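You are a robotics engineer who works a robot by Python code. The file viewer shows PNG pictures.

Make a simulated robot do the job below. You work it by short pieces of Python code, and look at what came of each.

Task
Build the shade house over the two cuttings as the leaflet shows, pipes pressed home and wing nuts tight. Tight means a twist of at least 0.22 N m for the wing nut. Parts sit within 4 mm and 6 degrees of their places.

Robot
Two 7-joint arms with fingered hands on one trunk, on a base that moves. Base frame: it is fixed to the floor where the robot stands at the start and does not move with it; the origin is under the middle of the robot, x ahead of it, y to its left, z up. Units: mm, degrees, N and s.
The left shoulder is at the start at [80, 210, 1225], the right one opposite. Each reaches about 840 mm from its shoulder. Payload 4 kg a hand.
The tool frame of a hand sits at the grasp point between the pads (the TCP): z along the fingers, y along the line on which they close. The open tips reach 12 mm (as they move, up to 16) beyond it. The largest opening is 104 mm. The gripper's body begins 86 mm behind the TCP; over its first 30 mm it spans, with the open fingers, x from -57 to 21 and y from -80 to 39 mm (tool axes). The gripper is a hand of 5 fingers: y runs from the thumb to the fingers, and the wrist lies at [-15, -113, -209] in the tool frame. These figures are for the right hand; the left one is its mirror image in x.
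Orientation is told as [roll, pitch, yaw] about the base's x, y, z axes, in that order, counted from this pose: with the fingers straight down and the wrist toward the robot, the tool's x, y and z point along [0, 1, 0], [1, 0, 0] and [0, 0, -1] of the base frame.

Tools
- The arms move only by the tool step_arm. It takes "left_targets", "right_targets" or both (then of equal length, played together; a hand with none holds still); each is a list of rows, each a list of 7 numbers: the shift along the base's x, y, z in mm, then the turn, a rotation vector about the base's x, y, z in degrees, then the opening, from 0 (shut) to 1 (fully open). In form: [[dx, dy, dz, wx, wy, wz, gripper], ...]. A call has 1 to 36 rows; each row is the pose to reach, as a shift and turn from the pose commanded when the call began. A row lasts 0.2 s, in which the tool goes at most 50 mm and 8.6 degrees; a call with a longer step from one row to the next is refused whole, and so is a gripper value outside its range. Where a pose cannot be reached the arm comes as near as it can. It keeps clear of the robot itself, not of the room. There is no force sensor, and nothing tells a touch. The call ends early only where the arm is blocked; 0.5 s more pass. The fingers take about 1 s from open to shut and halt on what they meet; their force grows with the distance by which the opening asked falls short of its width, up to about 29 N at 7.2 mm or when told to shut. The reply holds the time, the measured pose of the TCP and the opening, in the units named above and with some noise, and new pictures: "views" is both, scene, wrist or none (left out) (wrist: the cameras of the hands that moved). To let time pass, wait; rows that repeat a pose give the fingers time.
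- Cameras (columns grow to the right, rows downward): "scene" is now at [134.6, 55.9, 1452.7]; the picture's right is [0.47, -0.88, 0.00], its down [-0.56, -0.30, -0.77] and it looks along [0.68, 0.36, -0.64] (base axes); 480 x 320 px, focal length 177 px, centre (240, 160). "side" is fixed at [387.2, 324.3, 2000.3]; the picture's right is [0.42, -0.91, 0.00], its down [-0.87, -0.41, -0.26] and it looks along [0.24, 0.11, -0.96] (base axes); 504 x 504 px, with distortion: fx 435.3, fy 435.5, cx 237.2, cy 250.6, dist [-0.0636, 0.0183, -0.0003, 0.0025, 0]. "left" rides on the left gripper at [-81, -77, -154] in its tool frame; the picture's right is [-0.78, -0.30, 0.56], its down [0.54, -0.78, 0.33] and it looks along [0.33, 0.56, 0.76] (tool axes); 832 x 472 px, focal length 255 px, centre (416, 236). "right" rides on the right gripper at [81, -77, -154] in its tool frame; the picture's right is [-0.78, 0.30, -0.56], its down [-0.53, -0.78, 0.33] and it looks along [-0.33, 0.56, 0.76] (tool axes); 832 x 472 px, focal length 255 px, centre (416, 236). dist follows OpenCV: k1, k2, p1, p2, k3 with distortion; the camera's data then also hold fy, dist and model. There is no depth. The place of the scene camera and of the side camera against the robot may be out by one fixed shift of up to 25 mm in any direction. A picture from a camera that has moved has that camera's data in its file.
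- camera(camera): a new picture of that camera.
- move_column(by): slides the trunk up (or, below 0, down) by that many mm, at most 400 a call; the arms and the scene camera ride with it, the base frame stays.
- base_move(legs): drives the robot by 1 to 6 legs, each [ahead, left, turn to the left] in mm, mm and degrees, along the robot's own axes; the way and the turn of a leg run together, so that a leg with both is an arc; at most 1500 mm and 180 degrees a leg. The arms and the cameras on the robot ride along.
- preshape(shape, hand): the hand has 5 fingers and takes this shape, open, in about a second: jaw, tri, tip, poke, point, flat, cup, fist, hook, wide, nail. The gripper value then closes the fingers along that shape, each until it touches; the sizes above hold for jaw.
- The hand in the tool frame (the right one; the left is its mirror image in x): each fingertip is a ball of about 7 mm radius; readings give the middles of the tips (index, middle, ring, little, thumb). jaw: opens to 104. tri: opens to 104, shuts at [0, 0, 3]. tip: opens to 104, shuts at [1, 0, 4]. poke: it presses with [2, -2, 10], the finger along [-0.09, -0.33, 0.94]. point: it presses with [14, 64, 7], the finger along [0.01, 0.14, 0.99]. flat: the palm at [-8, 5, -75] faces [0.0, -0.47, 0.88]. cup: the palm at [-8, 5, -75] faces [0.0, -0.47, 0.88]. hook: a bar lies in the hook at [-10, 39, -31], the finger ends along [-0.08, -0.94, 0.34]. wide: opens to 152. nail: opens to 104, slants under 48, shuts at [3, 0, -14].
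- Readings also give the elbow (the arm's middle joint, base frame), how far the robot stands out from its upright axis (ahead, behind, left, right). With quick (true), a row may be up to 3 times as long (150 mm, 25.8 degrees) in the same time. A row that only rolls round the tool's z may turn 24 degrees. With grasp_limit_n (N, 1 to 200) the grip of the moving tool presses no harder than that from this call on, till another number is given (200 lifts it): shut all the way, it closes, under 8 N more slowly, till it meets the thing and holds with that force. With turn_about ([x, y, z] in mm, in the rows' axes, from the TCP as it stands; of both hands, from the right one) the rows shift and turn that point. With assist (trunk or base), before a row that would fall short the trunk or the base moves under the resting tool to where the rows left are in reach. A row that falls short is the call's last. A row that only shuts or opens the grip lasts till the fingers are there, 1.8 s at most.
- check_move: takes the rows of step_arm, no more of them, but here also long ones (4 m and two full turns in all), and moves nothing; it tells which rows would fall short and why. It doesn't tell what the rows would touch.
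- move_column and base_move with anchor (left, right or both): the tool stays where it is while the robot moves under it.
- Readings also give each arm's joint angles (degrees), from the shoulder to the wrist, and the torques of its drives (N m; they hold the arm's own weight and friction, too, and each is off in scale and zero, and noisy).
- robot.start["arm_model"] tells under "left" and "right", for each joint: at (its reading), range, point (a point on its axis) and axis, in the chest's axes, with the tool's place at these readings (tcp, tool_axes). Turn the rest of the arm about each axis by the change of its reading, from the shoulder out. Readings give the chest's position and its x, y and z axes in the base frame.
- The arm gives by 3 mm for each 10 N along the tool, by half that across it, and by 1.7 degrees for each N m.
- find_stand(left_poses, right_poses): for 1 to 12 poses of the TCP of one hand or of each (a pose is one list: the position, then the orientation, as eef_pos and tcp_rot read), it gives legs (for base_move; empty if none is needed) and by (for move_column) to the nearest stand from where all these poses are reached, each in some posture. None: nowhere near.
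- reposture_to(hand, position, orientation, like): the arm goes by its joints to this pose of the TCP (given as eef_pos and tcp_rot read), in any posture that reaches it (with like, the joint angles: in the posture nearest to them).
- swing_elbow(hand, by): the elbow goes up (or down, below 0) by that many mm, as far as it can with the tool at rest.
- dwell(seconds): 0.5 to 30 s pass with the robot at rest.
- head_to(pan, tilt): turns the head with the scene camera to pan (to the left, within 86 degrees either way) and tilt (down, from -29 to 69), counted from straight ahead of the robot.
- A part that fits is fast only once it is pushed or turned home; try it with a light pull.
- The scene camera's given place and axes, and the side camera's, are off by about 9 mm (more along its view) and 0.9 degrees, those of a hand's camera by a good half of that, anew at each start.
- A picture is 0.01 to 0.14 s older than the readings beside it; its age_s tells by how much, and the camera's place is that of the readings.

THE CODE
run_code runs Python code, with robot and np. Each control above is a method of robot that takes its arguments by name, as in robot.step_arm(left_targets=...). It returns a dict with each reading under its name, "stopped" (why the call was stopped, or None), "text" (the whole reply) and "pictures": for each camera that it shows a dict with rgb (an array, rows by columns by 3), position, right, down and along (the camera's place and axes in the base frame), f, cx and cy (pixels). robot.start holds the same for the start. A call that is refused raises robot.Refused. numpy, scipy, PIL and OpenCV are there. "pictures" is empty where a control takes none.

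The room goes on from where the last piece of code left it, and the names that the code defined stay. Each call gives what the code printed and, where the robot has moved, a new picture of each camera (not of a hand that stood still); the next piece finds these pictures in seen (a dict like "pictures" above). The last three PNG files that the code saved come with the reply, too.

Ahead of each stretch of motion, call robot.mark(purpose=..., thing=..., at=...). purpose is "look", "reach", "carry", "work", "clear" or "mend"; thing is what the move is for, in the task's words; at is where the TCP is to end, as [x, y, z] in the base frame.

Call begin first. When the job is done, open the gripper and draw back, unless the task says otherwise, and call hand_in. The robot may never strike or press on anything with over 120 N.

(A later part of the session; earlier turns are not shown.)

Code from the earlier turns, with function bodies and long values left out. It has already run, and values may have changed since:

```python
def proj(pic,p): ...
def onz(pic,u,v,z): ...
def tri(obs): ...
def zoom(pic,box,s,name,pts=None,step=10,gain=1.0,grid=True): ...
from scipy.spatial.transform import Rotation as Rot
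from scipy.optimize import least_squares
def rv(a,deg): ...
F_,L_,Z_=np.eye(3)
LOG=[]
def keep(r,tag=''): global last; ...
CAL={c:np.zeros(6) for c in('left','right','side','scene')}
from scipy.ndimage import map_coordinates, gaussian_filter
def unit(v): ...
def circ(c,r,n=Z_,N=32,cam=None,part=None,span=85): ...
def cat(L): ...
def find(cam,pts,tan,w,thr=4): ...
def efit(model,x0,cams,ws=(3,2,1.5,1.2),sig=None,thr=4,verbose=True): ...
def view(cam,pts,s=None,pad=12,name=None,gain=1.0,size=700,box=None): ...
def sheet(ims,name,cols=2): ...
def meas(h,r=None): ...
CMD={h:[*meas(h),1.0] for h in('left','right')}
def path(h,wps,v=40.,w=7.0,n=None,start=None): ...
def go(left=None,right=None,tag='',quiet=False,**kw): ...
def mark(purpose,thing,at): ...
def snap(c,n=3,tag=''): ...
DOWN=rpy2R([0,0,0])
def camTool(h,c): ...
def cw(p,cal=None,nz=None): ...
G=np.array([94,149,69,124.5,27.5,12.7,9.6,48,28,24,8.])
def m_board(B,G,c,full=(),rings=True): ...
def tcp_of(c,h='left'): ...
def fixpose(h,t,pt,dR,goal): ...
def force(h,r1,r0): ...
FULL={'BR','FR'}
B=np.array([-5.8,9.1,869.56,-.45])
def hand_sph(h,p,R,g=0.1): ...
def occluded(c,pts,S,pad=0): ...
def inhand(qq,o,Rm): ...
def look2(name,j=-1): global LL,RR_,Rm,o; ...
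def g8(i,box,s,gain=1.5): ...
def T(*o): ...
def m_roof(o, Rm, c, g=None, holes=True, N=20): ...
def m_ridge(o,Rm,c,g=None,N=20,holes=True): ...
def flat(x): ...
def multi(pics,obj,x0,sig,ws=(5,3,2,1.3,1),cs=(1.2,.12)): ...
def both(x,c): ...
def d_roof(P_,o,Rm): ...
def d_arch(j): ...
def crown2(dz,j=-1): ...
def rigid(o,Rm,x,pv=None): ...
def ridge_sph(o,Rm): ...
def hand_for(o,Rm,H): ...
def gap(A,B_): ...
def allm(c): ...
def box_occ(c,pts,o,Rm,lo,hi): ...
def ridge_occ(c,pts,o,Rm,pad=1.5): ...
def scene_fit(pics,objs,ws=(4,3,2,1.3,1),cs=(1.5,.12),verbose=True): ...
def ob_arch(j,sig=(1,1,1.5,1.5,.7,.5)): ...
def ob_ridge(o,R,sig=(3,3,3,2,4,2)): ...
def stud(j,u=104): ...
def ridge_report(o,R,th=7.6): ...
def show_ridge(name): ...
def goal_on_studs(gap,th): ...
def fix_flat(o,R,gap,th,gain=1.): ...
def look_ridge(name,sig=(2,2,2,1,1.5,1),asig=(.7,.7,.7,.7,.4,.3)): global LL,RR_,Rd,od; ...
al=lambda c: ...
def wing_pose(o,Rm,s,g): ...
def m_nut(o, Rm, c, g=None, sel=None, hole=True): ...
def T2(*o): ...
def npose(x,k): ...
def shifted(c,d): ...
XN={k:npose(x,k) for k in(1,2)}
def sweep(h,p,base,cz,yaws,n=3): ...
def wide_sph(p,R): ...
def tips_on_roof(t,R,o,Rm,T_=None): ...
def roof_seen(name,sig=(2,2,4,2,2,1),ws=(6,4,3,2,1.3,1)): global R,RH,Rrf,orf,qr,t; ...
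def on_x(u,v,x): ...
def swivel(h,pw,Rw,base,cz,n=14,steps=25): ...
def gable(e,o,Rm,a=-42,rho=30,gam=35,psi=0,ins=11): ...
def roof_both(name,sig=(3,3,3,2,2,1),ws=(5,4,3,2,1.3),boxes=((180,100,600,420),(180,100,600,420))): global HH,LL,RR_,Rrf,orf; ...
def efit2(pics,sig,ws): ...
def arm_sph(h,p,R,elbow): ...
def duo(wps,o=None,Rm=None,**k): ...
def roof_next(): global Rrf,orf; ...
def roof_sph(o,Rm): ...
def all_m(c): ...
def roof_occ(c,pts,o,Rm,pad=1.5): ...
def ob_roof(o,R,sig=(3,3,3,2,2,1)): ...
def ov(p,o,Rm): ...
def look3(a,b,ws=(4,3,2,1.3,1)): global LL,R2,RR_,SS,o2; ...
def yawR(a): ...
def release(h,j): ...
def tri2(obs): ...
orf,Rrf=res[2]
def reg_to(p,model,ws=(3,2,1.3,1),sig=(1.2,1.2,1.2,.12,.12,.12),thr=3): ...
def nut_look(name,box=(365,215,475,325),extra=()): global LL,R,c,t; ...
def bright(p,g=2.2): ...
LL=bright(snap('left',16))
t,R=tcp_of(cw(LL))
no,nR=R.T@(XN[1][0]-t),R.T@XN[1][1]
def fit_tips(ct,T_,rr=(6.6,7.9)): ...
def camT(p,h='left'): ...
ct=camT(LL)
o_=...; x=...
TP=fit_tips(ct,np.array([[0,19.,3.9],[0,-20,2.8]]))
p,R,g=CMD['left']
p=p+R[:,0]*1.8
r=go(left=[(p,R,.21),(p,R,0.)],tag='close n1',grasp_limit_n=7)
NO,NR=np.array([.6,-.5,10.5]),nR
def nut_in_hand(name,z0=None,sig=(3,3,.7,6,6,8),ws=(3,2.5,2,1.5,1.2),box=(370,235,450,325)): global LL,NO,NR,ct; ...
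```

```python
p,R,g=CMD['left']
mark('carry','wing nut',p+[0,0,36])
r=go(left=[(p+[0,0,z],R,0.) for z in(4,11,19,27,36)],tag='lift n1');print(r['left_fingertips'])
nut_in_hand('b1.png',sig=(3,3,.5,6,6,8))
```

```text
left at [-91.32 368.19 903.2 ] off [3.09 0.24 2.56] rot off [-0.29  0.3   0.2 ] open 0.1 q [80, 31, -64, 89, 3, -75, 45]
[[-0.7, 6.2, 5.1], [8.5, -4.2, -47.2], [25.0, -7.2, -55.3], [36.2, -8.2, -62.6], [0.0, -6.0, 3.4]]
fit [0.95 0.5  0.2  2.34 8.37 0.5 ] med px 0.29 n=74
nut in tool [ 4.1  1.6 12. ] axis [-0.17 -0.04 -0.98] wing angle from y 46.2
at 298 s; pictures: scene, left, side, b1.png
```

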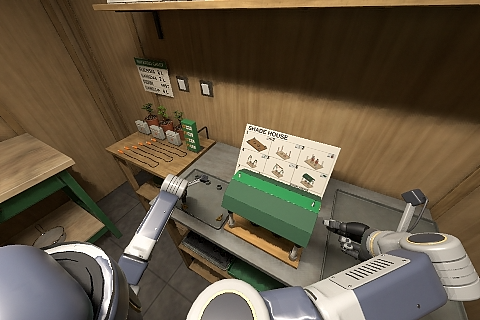

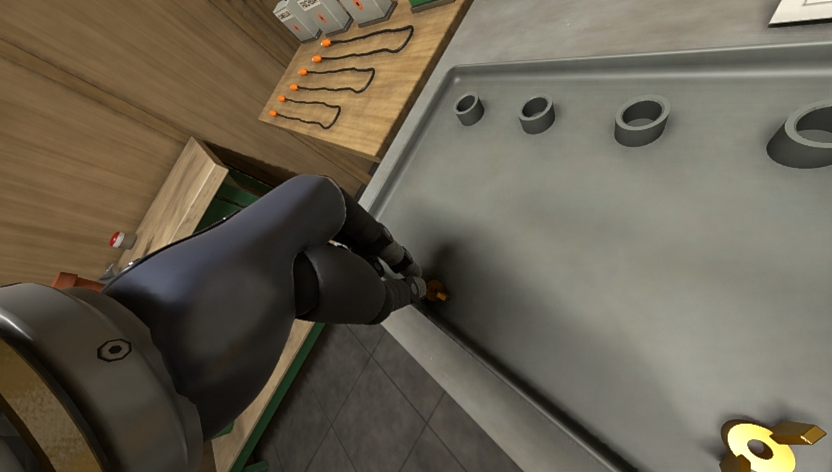

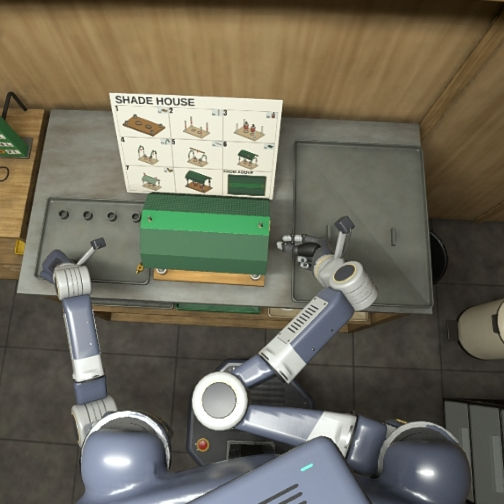

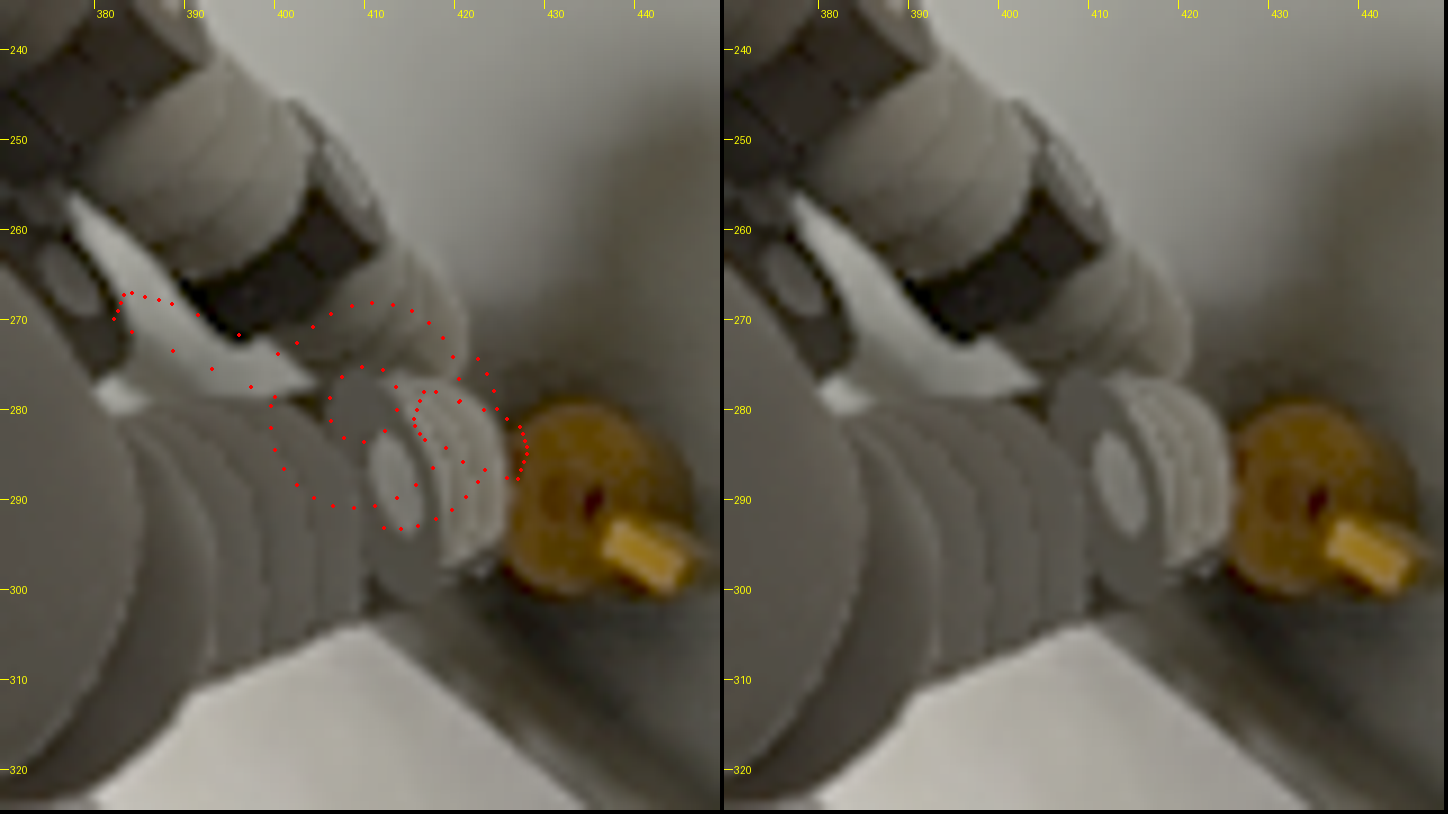

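```python
LL=bright(snap('left',12),1.8)
c=reg_to(LL,lambda c:cat([m_nut(*XN[2],c)]))
def nomask(c): c=dict(c);c.pop('mask',None);return c
c=nomask(c);t,R=tcp_of(c);print(t)
o_=onz(c,433.5,289.8,857.45+8.4)-[0,0,8.4];print(o_)
for dy in(-15,0):
    sel={};R_0=rv(Z_,dy)@XN[1][1]
    x=efit(lambda x,c:m_nut(*rigid(o_,R_0,x),c,sel=sel),np.zeros(6),[c],ws=(3,2.5,2,1.5,1.2),sig=np.array([3,3,.01,.01,.01,14]),thr=1.5);on,Rn_=rigid(o_,R_0,x);print(on,np.degrees(np.arctan2(Rn_[1,0],Rn_[0,0])))
    if dy==-15: im1=zoom(c,(400,265,465,315),12,None,pts=proj(c,m_nut(on,Rn_,c)[0]),gain=2)
sheet([im1,zoom(c,(400,265,465,315),12,None,gain=2)],'a1.png')
zoom(c,(700,400,832,472),7,'a2.png',pts=proj(c,m_nut(*XN[2],c)[0]))
for p in LOG[-14:]:
    if p['cam']=='left': print(p['tag'],p['rd']['time'],p['rd']['left_opening'],p['rd']['left_joint torques'])
```

```text
reg left [ 0.03  1.69  0.37  0.07 -0.02  0.01] n 61 med 0.17
[-92.15 367.46 901.79]
[-94.94 367.09 857.45]
fit [-0.13  0.43 -0.    0.   -0.    5.61] med px 0.22 n=79
[-95.07 367.52 857.45] 94.18238726693998
fit [-0.13  0.49  0.   -0.    0.    0.83] med px 0.28 n=78
[-95.07 367.57 857.45] 104.40652538470772
 287.5 9.9 [0.93, 10.69, 2.6, 4.85, 0.52, 0.44, 0.23]
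pre n1 290.7 28.8 [1.43, 8.74, 2.9, 6.83, 0.05, 0.57, 0.25]
 290.7 28.8 [1.43, 8.74, 2.9, 6.83, 0.05, 0.57, 0.25]
pre n1b 293.9 24.2 [1.02, 9.2, 2.18, 6.51, -0.75, 0.37, 0.14]
 293.9 24.2 [1.02, 9.2, 2.18, 6.51, -0.75, 0.37, 0.14]
at n1 295.1 24.5 [1.03, 7.96, 1.85, 6.77, -0.66, 0.32, 0.21]
 295.1 24.5 [1.03, 7.96, 1.85, 6.77, -0.66, 0.32, 0.21]
 295.1 24.5 [1.03, 7.96, 1.85, 6.77, -0.66, 0.32, 0.21]
close n1 296.4 19.7 [0.74, 8.94, 1.98, 6.89, -0.77, 0.25, 0.18]
 296.4 19.7 [0.74, 8.94, 1.98, 6.89, -0.77, 0.25, 0.18]
lift n1 297.9 0.1 [0.99, 9.06, 2.42, 7.19, -0.76, 0.4, 0.23]
 297.9 0.1 [0.99, 9.06, 2.42, 7.19, -0.76, 0.4, 0.23]
 297.9 0.1 [0.99, 9.06, 2.42, 7.19, -0.76, 0.4, 0.23]
at 298 s; pictures: a1.png, a2.png
```

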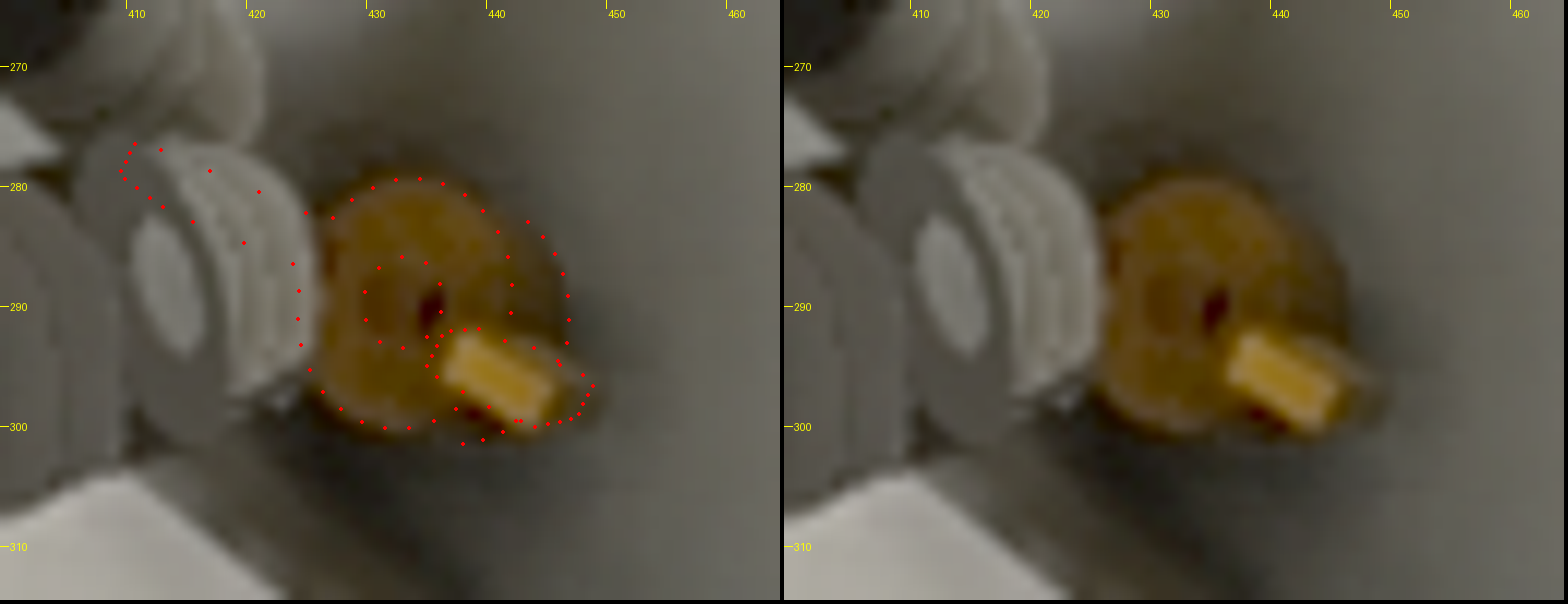

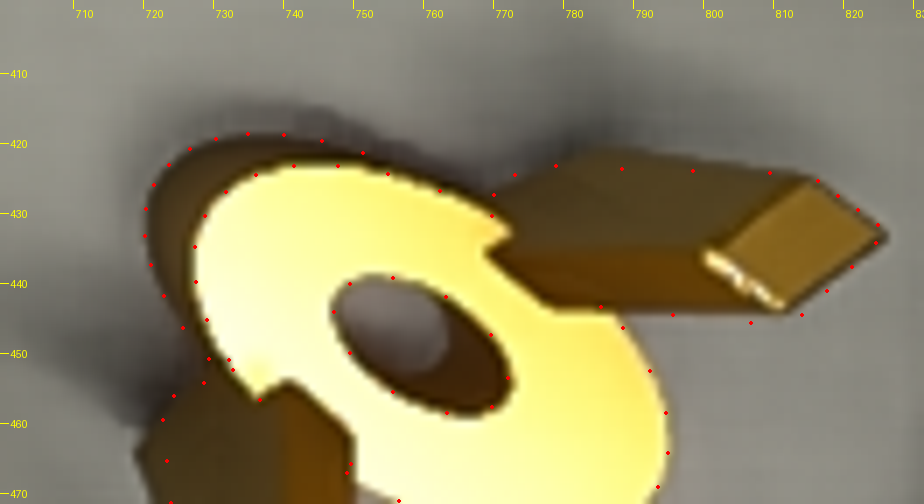

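```python
XN[1]=(np.array([-95.1,367.5,857.45]),rv(Z_,93))
mark('mend','wing nut',XN[1][0]+[0,0,11])
r=keep(robot.preshape(shape='tri',hand='left'));CMD['left'][2]=1.
Rn=yawR(90)
p=XN[1][0]+[0.8,0,10.7+16]-np.array([3.6,-.5,3.3])
PL=path('left',[(p+[0,0,8],yawR(82),.52),(p,Rn,.46)],v=10,w=7.)
PL=PL+[PL[-1]]
print(len(PL),p,CMD['left'][0])
r=go(left=PL,tag='pre n1c');print(r['left_fingertips'])
LL=bright(snap('left',12),1.8);c=nomask(cw(LL))
sheet([zoom(c,(350,215,480,335),6,None,pts=proj(c,m_nut(*XN[1],c)[0]),gain=2),zoom(c,(350,215,480,335),6,None,gain=2)],'b1.png')
```

```text
8 [-97.9  368.   880.85] [-94.41 367.95 900.64]
left at [-94.49 366.25 883.5 ] off [ 3.41 -1.75  2.65] rot off [-0.4  0.  -0.1] open 47.5 q [64, 33, -57, 79, -9, -90, 79]
[[-9.8, 29.3, 3.7], [8.9, 31.2, 4.0], [25.7, -7.2, -55.8], [36.7, -8.0, -62.0], [-0.5, -31.3, 3.8]]
at 301 s; pictures: scene, left, side, b1.png
```

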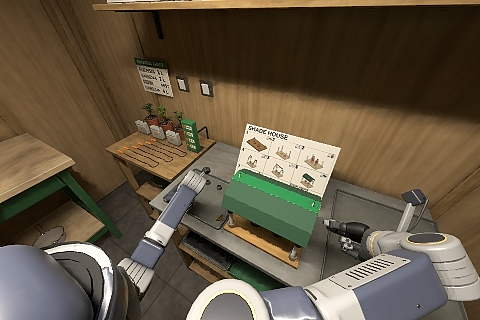

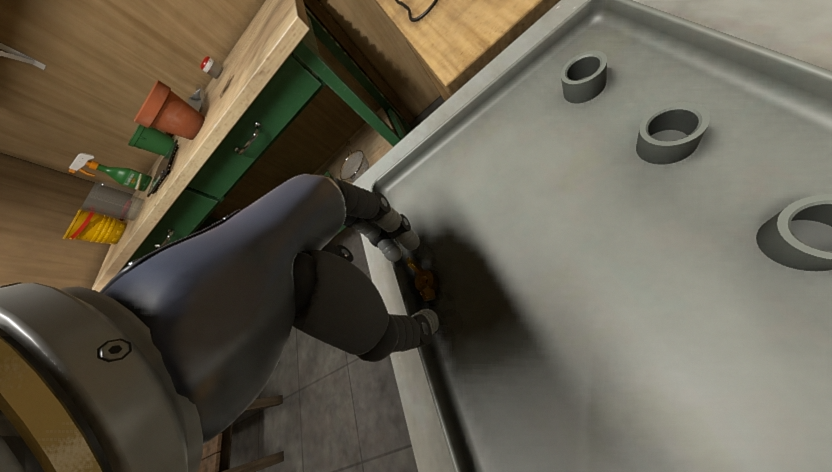

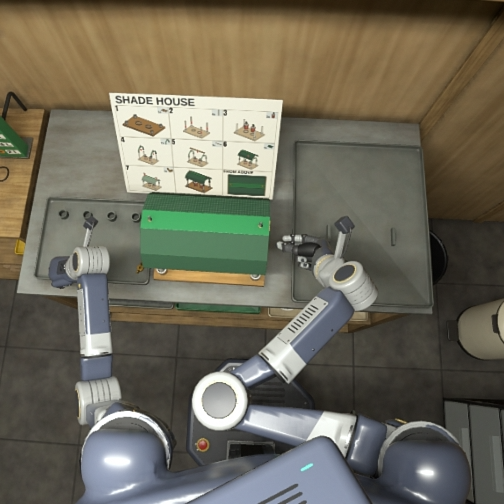

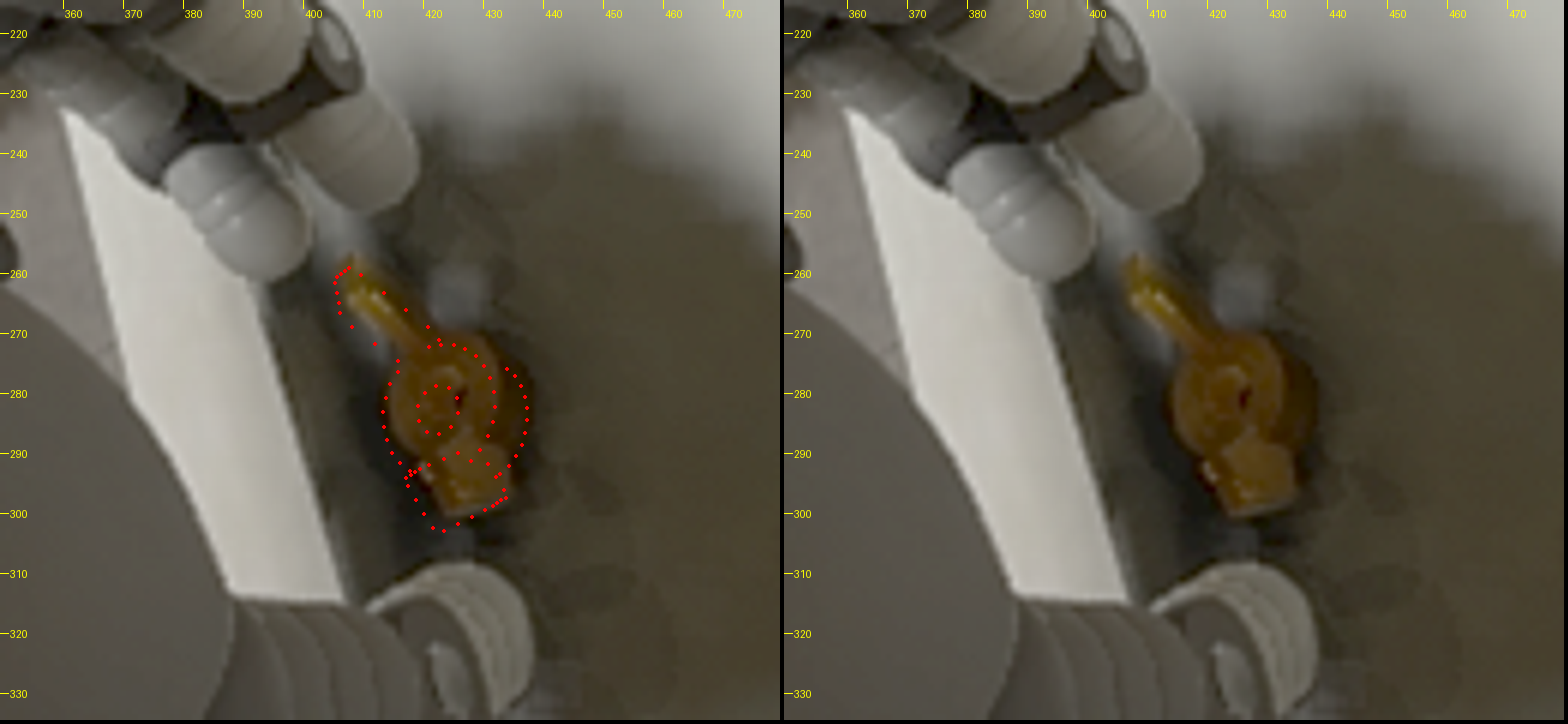

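```python
def pic_at(tm,cam='left'): return [p for p in LOG if p['cam']==cam and abs(p['rd'].get('time',-1)-tm)<.05][-1]
PA=[pic_at(287.5),pic_at(290.7),pic_at(293.9),pic_at(295.1),pic_at(296.4),pic_at(297.9),LL]
c0=cw(PA[1]);HC=np.array([onz(c0,*uv,869) for uv in((547,61),(472,106),(415,141),(368,169))]);print(HC)
def m_hold(hp):
    return cat([circ(np.r_[hp[2*k:2*k+2],hp[8]],r_,N=20) for k in range(4) for r_ in hp[9:11]])
hp=np.r_[HC[:,:2].ravel(),869,11.5,9]
sheet([view(cw(p),m_hold(hp)[0],size=700,gain=1.2) for p in (PA[0],PA[1],PA[5],PA[6])],'a1.png')
```

```text
[[ 78.98 224.32 869.  ]
 [ 80.14 294.84 869.  ]
 [ 80.14 364.25 869.  ]
 [ 81.51 435.92 869.  ]]
at 301 s; pictures: a1.png
```

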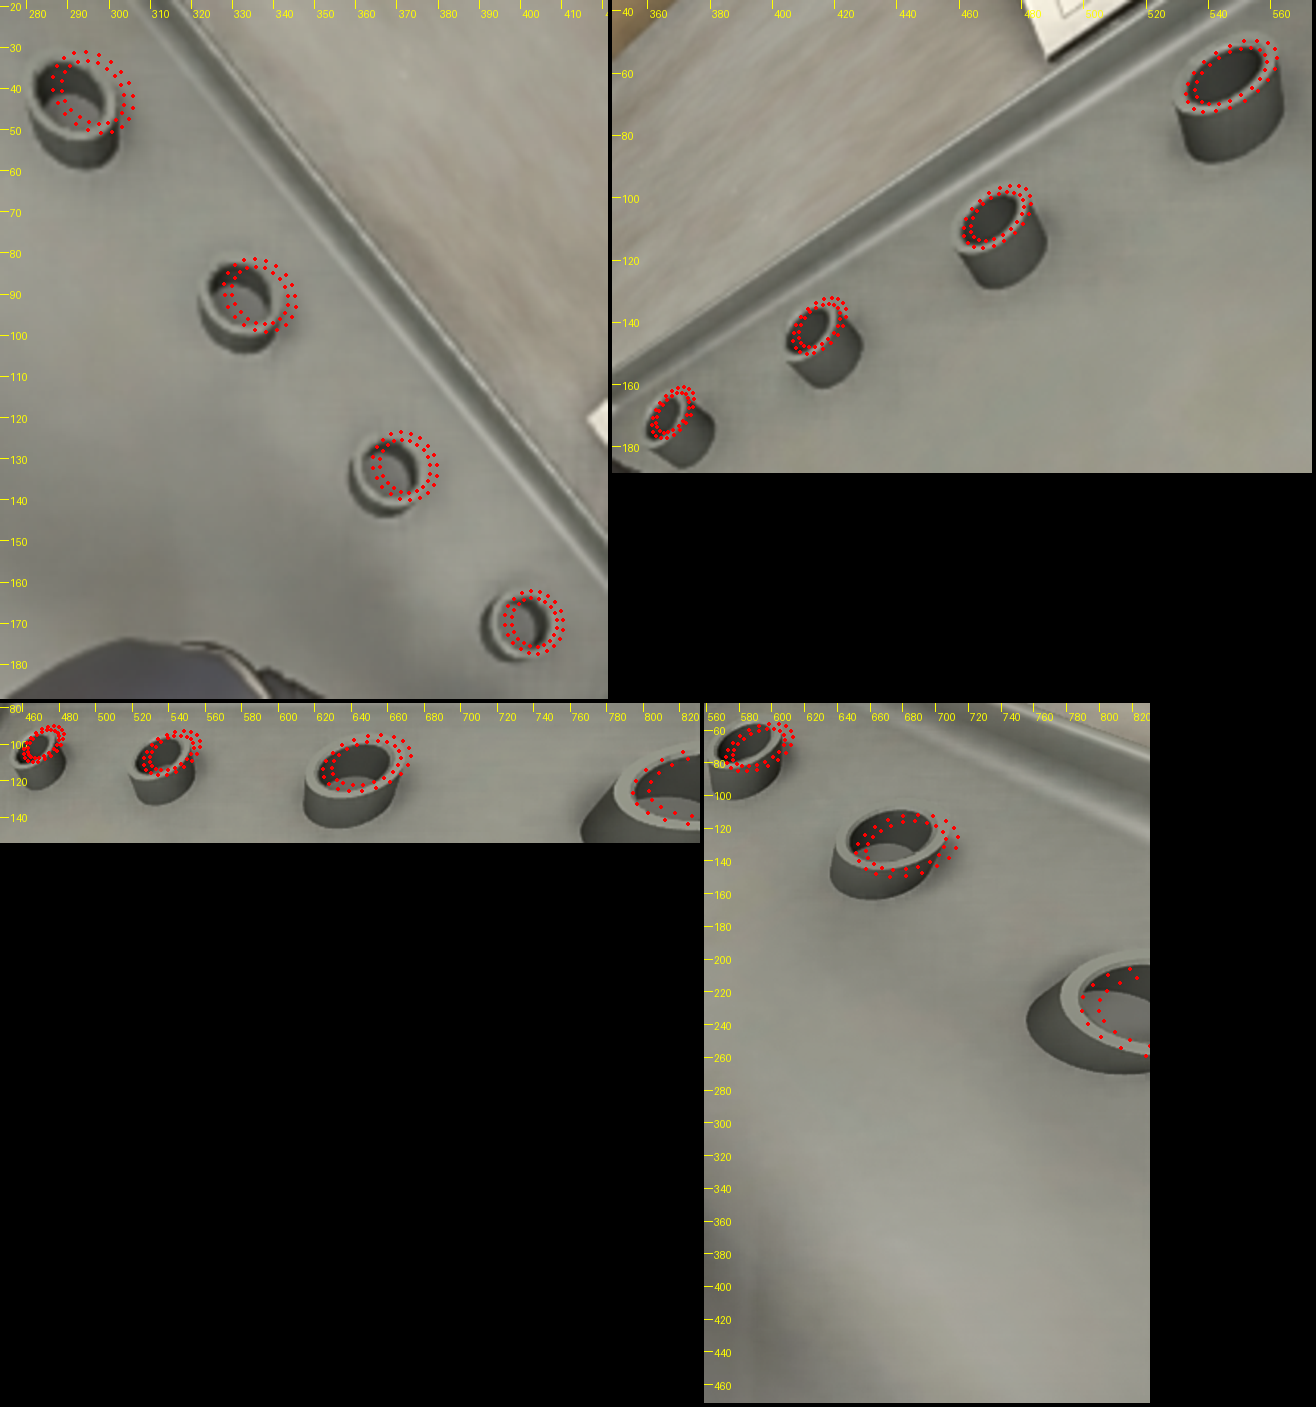

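```python
for p in PA: p.pop('nz',None);bright(p,1.6)
HC=np.array([tri([(cw(PA[0]),*a),(cw(PA[1]),*b)])[0] for a,b in zip(((398.5,170.5),(367.5,132),(332,91),(290.5,42)),((547,61),(472,106),(415,141),(368,169)))]);print(HC)
y0=np.r_[HC[:,:2].ravel(),HC[:,2].mean(),11.5,9,857.45, -89.75,367.25,103.6, -95.1,367.8,93, -69.35,199.08,-16.5]
which=[(0,),(0,2),(0,),(0,),(),(1,2),(1,)]
def nutpose(y,k): return np.r_[y[12+3*k:14+3*k],y[11]],rv(Z_,y[14+3*k])
def mdl(y,i,c,sel):
    E=[m_hold(y)]+[circ(np.r_[y[2*k:2*k+2],y[11]],y[9],N=10,cam=c,part='near',span=60) for k in range(4)]
    E+=[m_nut(*nutpose(y,k),c,sel=sel.setdefault(k,{})) for k in which[i]]
    if i<2: E+=[m_board(B,G,c,FULL,False)]
    return cat(E)
ny=len(y0);x=np.r_[y0,np.zeros(6*len(PA))];x00=x.copy();sg=np.r_[[5]*11,1.5,2,2,5,2,2,8,2,2,5,np.tile([1.2]*3+[.15]*3,len(PA))]
for w in(4,3,2,1.4,1.1):
    D=[]
    for i,p in enumerate(PA):
        c=cw(p,nz=x[ny+6*i:ny+6*i+6]);sel={}
        if i>=2: c=nomask(c)
        pts,tan=mdl(x,i,c,sel);e,n_,ok=find(c,pts,tan,w,2.);
        if i==0: ok&=~roof_occ(c,pts,orf,Rrf)
        D.append((e,n_,ok,sel))
    def f(x):
        r=[]
        for i,(p,(e,n_,ok,sel)) in enumerate(zip(PA,D)):
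            c=cw(p,nz=x[ny+6*i:ny+6*i+6]);r.append((((proj(c,mdl(x,i,c,sel)[0])-e)*n_).sum(1))[ok]/.6)
        r=np.concatenate(r);k=max(1,w*.6);return np.r_[np.sign(r)*k*np.sqrt(np.log1p((r/k)**2)),(x-x00)/sg]
    s=least_squares(f,x,max_nfev=6);x=s.x
print(np.median(np.abs(s.fun))*.6,x[:ny]);HP=x[:ny].copy()
for i,p in enumerate(PA): p['nz']=x[ny+6*i:ny+6*i+6];print(p['rd']['time'],p['nz'],tcp_of(cw(p))[0],meas('left',p['rd'])[0])
c=nomask(cw(LL));t,R=tcp_of(c);XN[1]=nutpose(HP,1);XN[2]=nutpose(HP,2);print('nut in tool',R.T@(XN[1][0]-t),np.degrees(Rot.from_matrix(R@DOWN.T).as_rotvec()))
ct=camT(LL);TP=fit_tips(ct,np.array([[-9,30.,3.9],[0,-31,3.]]));print([(a.round(1),round(b,1)) for a,b,_ in TP]);TP2=fit_tips(ct,np.array([[8.8,30.,3.9]]));print(TP2[0][:2])
sheet([zoom(c,(370,225,460,335),8,None,pts=np.r_[proj(c,m_nut(*XN[1],c)[0]),proj(ct,np.r_[TP[0][2],TP[1][2],TP2[0][2]])],gain=2),view(c,m_hold(HP)[0][80:],size=600)],'b1.png')
```

```text
[[ 71.5  229.38 876.81]
 [ 75.23 297.96 873.99]
 [ 75.61 366.01 873.  ]
 [ 76.7  436.77 872.54]]
0.32800730136495143 [ 72.73 228.44  72.85 296.24  73.09 365.06  73.28 434.5  875.11  10.74   9.68 857.41 -89.65 366.49 102.85 -94.44 367.71  94.73 -68.74 198.98 -16.58]
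287.5 [-0.06  1.4   1.1  -0.2   0.05  0.16] [ -40.02  190.12 1084.67] [ -40.23  193.11 1086.1 ]
290.7 [ 0.7  -0.75 -0.4  -0.1  -0.13  0.11] [-87.32 365.33 906.17] [-87.99 364.98 906.2 ]
293.9 [-0.34  0.7  -0.91 -0.05  0.03  0.08] [-89.92 368.46 885.14] [-89.72 368.4  885.1 ]
295.1 [-0.71  1.26  0.43  0.04  0.02  0.12] [-88.32 365.52 867.29] [-87.83 365.89 867.7 ]
296.4 [-0.14  2.07 -0.53 -0.01 -0.    0.1 ] [-90.78 366.44 867.44] [-90.13 366.62 868.1 ]
297.9 [-0.22  0.97  0.    0.12  0.04  0.02] [-91.42 367.62 902.37] [-91.32 368.19 903.2 ]
300.9 [-0.4   1.36  1.29 -0.07  0.01 -0.01] [-95.93 366.82 882.38] [-94.49 366.25 883.5 ]
nut in tool [-1.53  1.07 24.96] [-0.25  0.4  90.12]
[(array([-8.7, 29.6,  3.9]), np.float64(6.9)), (array([  0.8, -31.9,   3. ]), np.float64(8.4))]
(array([ 9.8 , 29.55,  3.9 ]), np.float64(6.67949195942083))
at 301 s; pictures: b1.png
```

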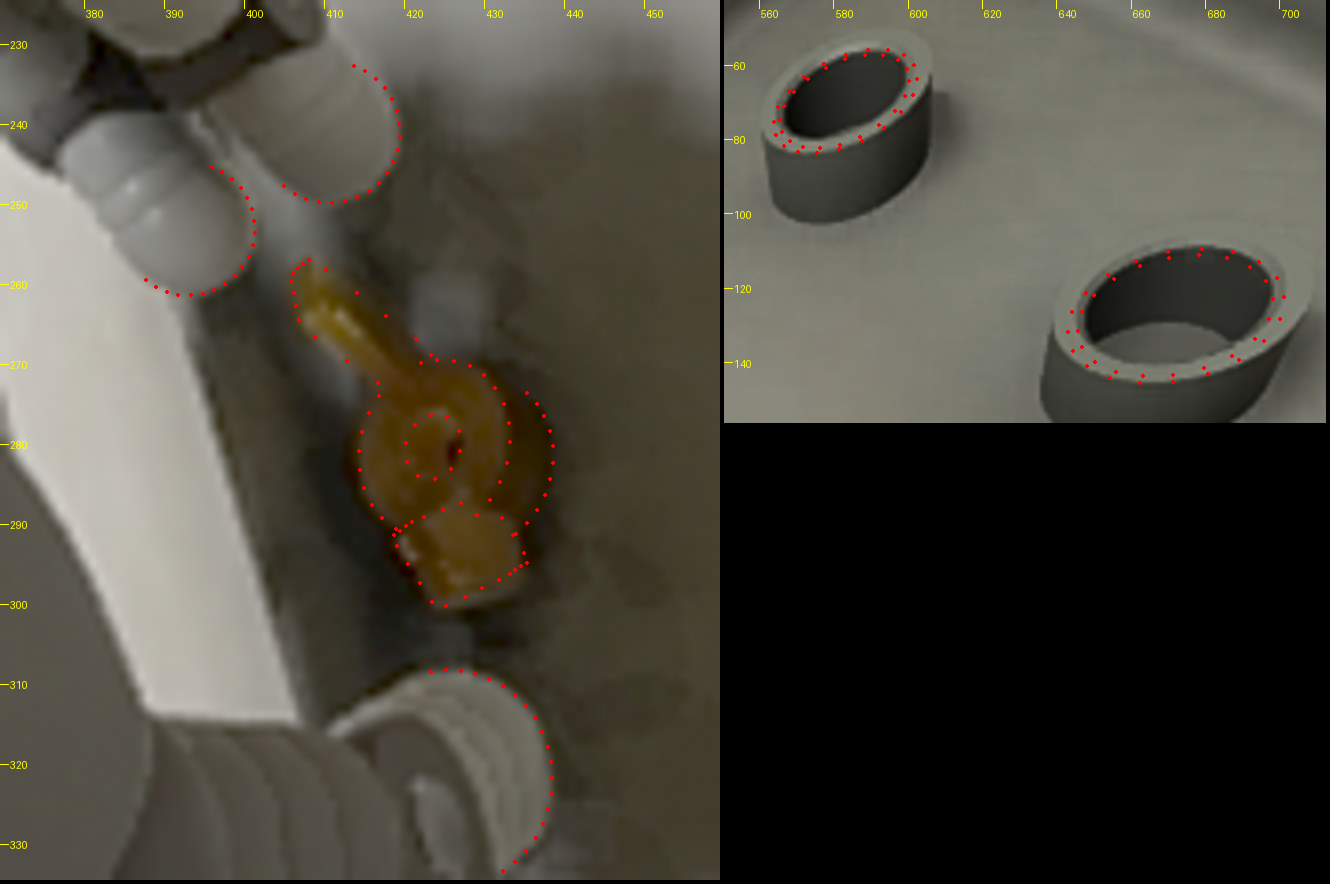

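```python
pg,Rg=fixpose('left',t,t,rv(F_,-1.5),[-93.2,363.2,868.3])
PL=path('left',[(pg+[0,0,9],Rg,.43),(pg,Rg,.42)],v=6,n=4)
PL=PL+[PL[-1]]
mark('reach','wing nut',pg)
r0=dict(last)
r=go(left=PL,tag='at n1');print(force('left',last,r0),r['left_fingertips'])
HP[9:11]=[11.9,9.3]
def tray_look(name,k,box=(370,225,460,335),others=()):
    global LL,c,t,R,ct
    LL=bright(snap('left',12),1.7);x=np.zeros(6);sig=np.array([1.2]*3+[.15]*3);sel={}
    for w in(4,3,2,1.3):
        c=nomask(cw(LL,nz=x));pts,tan=cat([m_hold(HP),m_nut(*XN[k],c)]+[m_nut(*XN[m],c) for m in others]);e,n_,ok=find(c,pts,tan,w,2.)
        ok&=~occluded(c,pts,hand_sph('left',*tcp_of(c),last['left_opening']/104)[2:12])
        s=least_squares(lambda x:np.r_[(((proj(cw(LL,nz=x),pts[ok])-e[ok])*n_[ok]).sum(1))/.6,x/sig],x,loss='soft_l1',f_scale=.6);x=s.x
    LL['nz']=x;c=nomask(cw(LL));t,R=tcp_of(c);ct=camT(LL);print('nz',x,'n',ok.sum(),'tcp',t,np.degrees(Rot.from_matrix(R@DOWN.T).as_rotvec()),'nut in tool',R.T@(XN[k][0]-t),'wing ends',[R.T@(XN[k][0]+XN[k][1]@[s_*15.5,0,10.5]-t) for s_ in(1,-1)])
    sheet([zoom(c,box,8,None,pts=proj(c,m_nut(*XN[k],c)[0]),gain=2),zoom(c,box,8,None,gain=2)],name)
tray_look('a1.png',1)
```

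```text
left at [-91.16 362.5  870.  ] off [ 4.01 -1.87  3.23] rot off [-0.3  0.1  0.1] open 44.7 q [63, 32, -57, 76, -8, -89, 79]
[0.01 0.05 0.09] [[-8.9, 28.4, 4.0], [9.5, 29.4, 4.6], [25.6, -6.9, -54.8], [36.7, -8.0, -62.0], [0.3, -29.7, 3.7]]
nz [-0.26 -0.74 -0.03 -0.16 -0.36  0.55] n 138 tcp [-90.77 362.15 870.8 ] [-0.77  1.98 89.85] nut in tool [ 3.51  5.96 13.27] wing ends [array([ 4.97, 21.08,  2.32]), array([ 2.33, -9.8 ,  3.23])]
at 302 s; pictures: scene, left, side, a1.png
```

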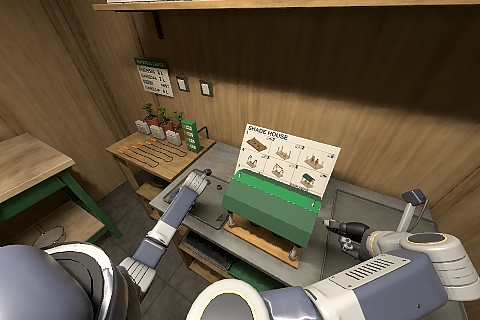

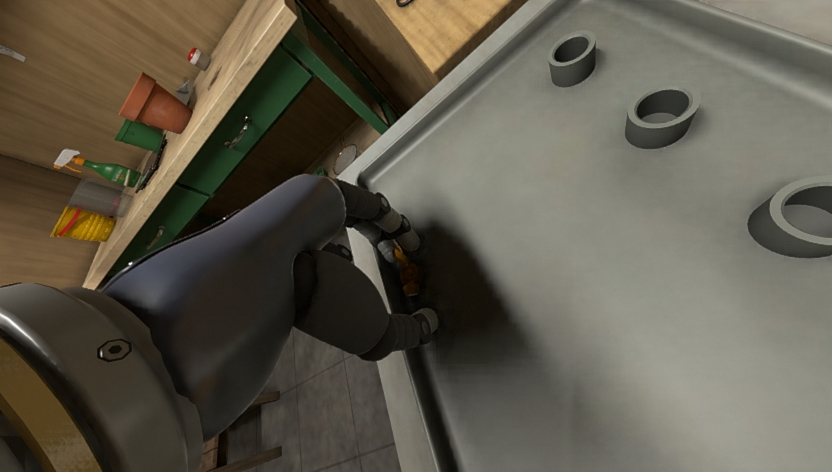

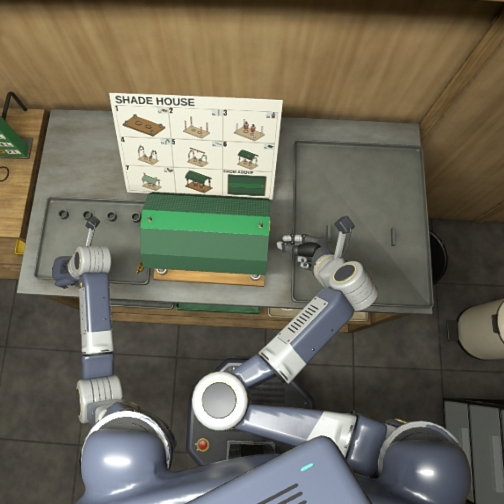

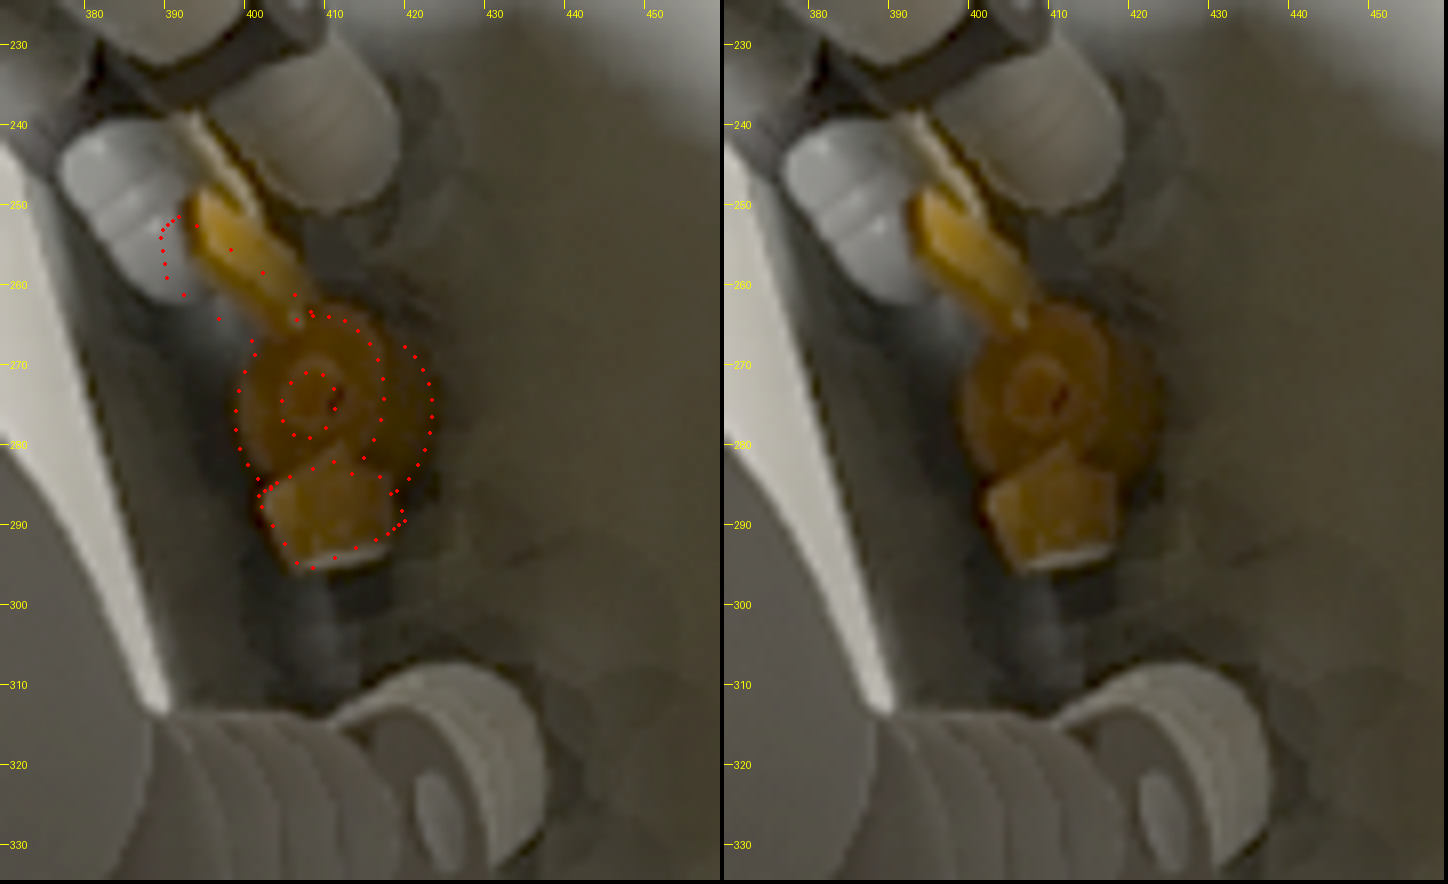

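```python
def tray_fit(name,k,box=(370,225,460,335),dy=0,new=False):
    global LL,c,t,R,ct
    if new: LL=bright(snap('left',12),1.7)
    x=np.r_[np.zeros(8),dy];sig=np.array([1.]*3+[.12]*3+[1,1,8]);sel={};po=lambda x:(XN[k][0]+[x[6],x[7],0],rv(Z_,x[8])@XN[k][1])
    for w in(3,2.5,2,1.3):
        c=nomask(cw(LL,nz=x[:6]));sel={};M=lambda x,c:cat([m_hold(HP),m_nut(*po(x),c,sel=sel)])
        pts,tan=M(x,c);e,n_,ok=find(c,pts,tan,w,2.)
        s=least_squares(lambda x:np.r_[(((proj(cw(LL,nz=x[:6]),M(x,c)[0][ok])-e[ok])*n_[ok]).sum(1))/.7,x/sig],x,loss='soft_l1',f_scale=1);x=s.x
    XN[k]=po(x);LL['nz']=x[:6];c=nomask(cw(LL));t,R=tcp_of(c);ct=camT(LL);print('x',x,'n',ok.sum(),'tcp',t,np.degrees(Rot.from_matrix(R@DOWN.T).as_rotvec()),'nut',XN[k][0],np.degrees(np.arctan2(XN[k][1][1,0],XN[k][1][0,0])),'nut in tool',R.T@(XN[k][0]-t),'wing ends',[R.T@(XN[k][0]+XN[k][1]@[s_*15.5,0,10.5]-t) for s_ in(1,-1)])
    sheet([zoom(c,box,8,None,pts=proj(c,m_nut(*XN[k],c)[0]),gain=2),view(c,m_hold(HP)[0][80:],size=600)],name)
tray_fit('b1.png',1,dy=-7)
print(meas('left')[0],tcp_of(cw(LL,nz=np.zeros(6)))[0])
```

```text
x [-0.37  0.35  0.58 -0.04 -0.13  0.14  0.57 -1.06 -7.62] n 135 tcp [-90.73 361.67 869.57] [-1.03  1.55 90.03] nut [-93.88 366.65 857.41] 87.106244320281 nut in tool [ 3.07  5.34 12.04] wing ends [array([ 2.34, 20.51,  1.09]), array([  3.92, -10.44,   1.99])]
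[-91.16 362.5  870.  ] [-89.63 361.49 869.68]
at 302 s; pictures: b1.png
```

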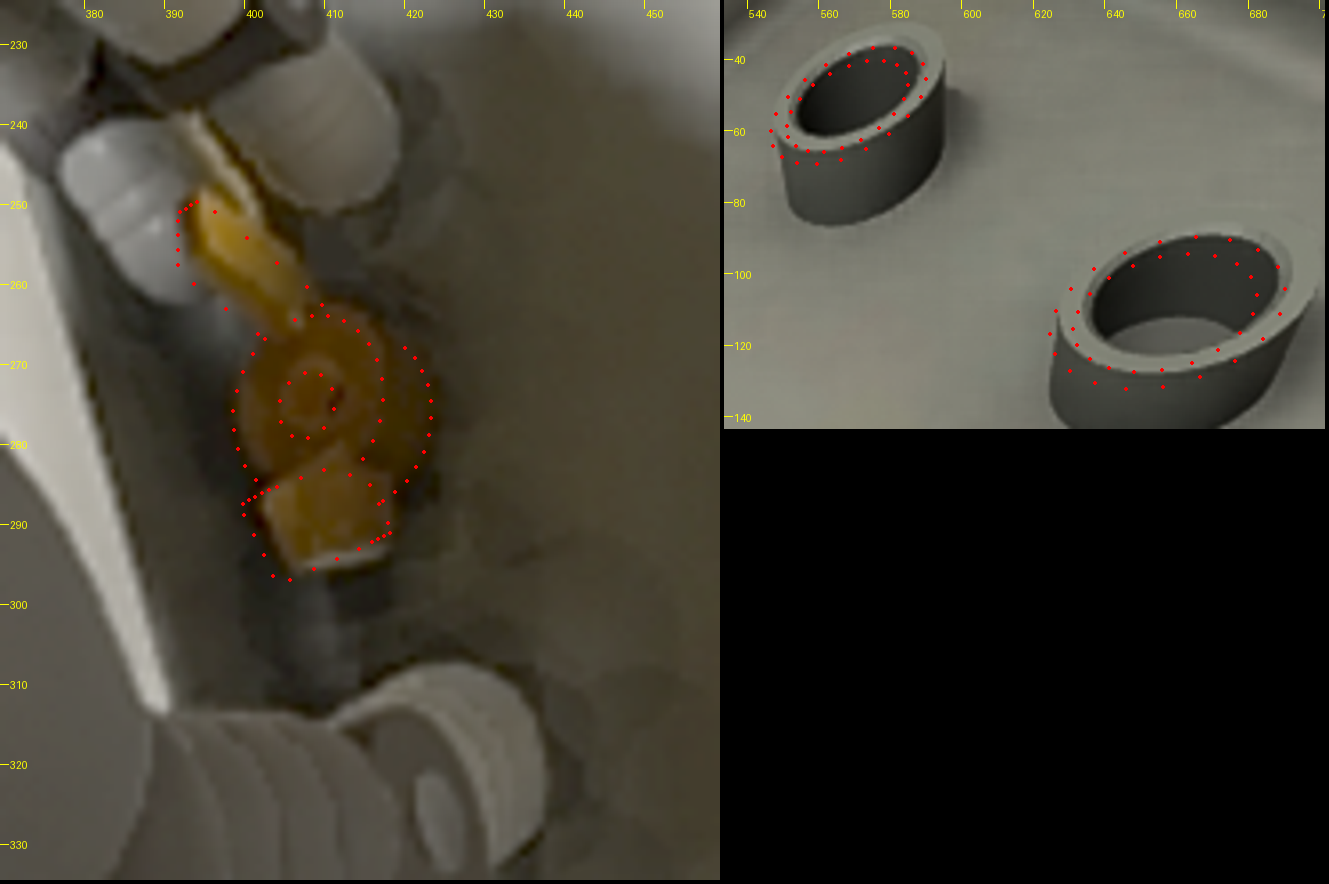

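```python
NO,NR=np.array([2.3,5.6,12.]),R.T@rv(Z_,88)
for z0 in(11,12,13):
    sel={};o_=np.array([2.2+(z0-12)*.5,5.6+(z0-12)*.5,z0])
    x=efit(lambda x,c:m_nut(*rigid(o_,NR,x),c,sel=sel),np.zeros(6),[ct],ws=(2.5,2,1.5,1.2),sig=np.array([3,3,.01,.03,.03,6]),thr=1.5);a,b=rigid(o_,NR,x);print(a,[a+b@[s_*15.5,0,10.5] for s_ in(1,-1)])
    if z0==12: zoom(ct,(370,225,460,335),8,'a1.png',pts=proj(ct,m_nut(a,b,ct)[0]),gain=2)
TP=fit_tips(ct,np.array([[-9,28.5,3.9],[0,-30.5,3.]]));print([(a.round(1),round(b,1)) for a,b,_ in TP])
```

```text
fit [-0.51 -0.01 -0.   -0.    0.   -0.57] med px 0.43 n=88
[ 1.19  5.09 11.  ] [array([ 0.85, 20.28,  0.06]), array([  1.64, -10.7 ,   0.95])]
fit [-0.4   0.08 -0.   -0.   -0.   -0.57] med px 0.45 n=87
[ 1.8   5.68 12.  ] [array([ 1.46, 20.87,  1.06]), array([  2.25, -10.11,   1.95])]
fit [-0.23  0.67 -0.   -0.   -0.   -0.41] med px 0.42 n=89
[ 2.47  6.77 13.  ] [array([ 2.09, 21.96,  2.06]), array([ 2.97, -9.02,  2.95])]
[(array([-8.1, 29.6,  3.9]), np.float64(7.5)), (array([  1. , -31.2,   3. ]), np.float64(8.5))]
at 302 s; pictures: a1.png
```

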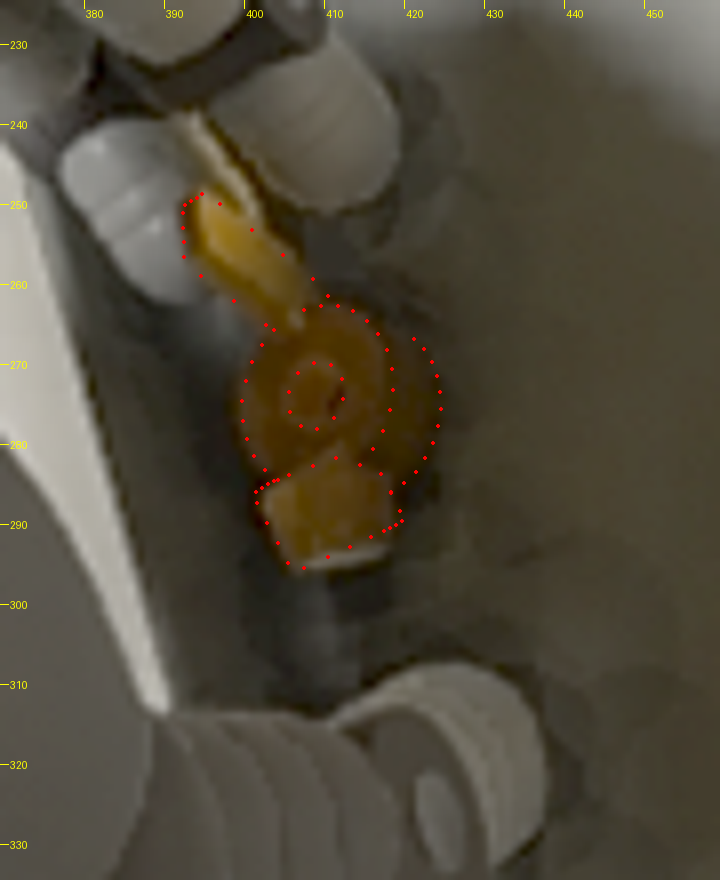

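```python
p,R,g=CMD['left'];p=p+R[:,0]*1.3+[0,0,-1.9]
mark('reach','wing nut',p)
r0=dict(last)
r=go(left=[(p,R,.40),(p,R,.36),(p,R,0.),(p,R,0.)],tag='close n1',grasp_limit_n=5);print(r['left_fingertips'],force('left',last,r0))
NO=np.array([.6,4.5,10.6])
nut_in_hand('b1.png',sig=(3,3,.5,6,6,8),box=(370,230,450,320))
```

```text
left at [-91.7  363.05 869.1 ] off [ 4.77 -1.33  4.23] rot off [-0.3   0.2  -0.01] open 17.8 q [63, 32, -57, 76, -8, -88, 79]
[[-8.8, 15.0, 3.6], [8.6, 16.0, 3.2], [24.5, -6.6, -59.0], [35.5, -8.8, -64.7], [0.0, -17.7, 3.1]] [-0.44 -0.35 -0.19]
fit [ 0.01 -1.31  0.14  2.24 -0.96 -0.82] med px 0.33 n=82
nut in tool [ 0.49  2.92 10.74] axis [ 0.02  0.01 -1.  ] wing angle from y -1.2
at 304 s; pictures: scene, left, side, b1.png
```

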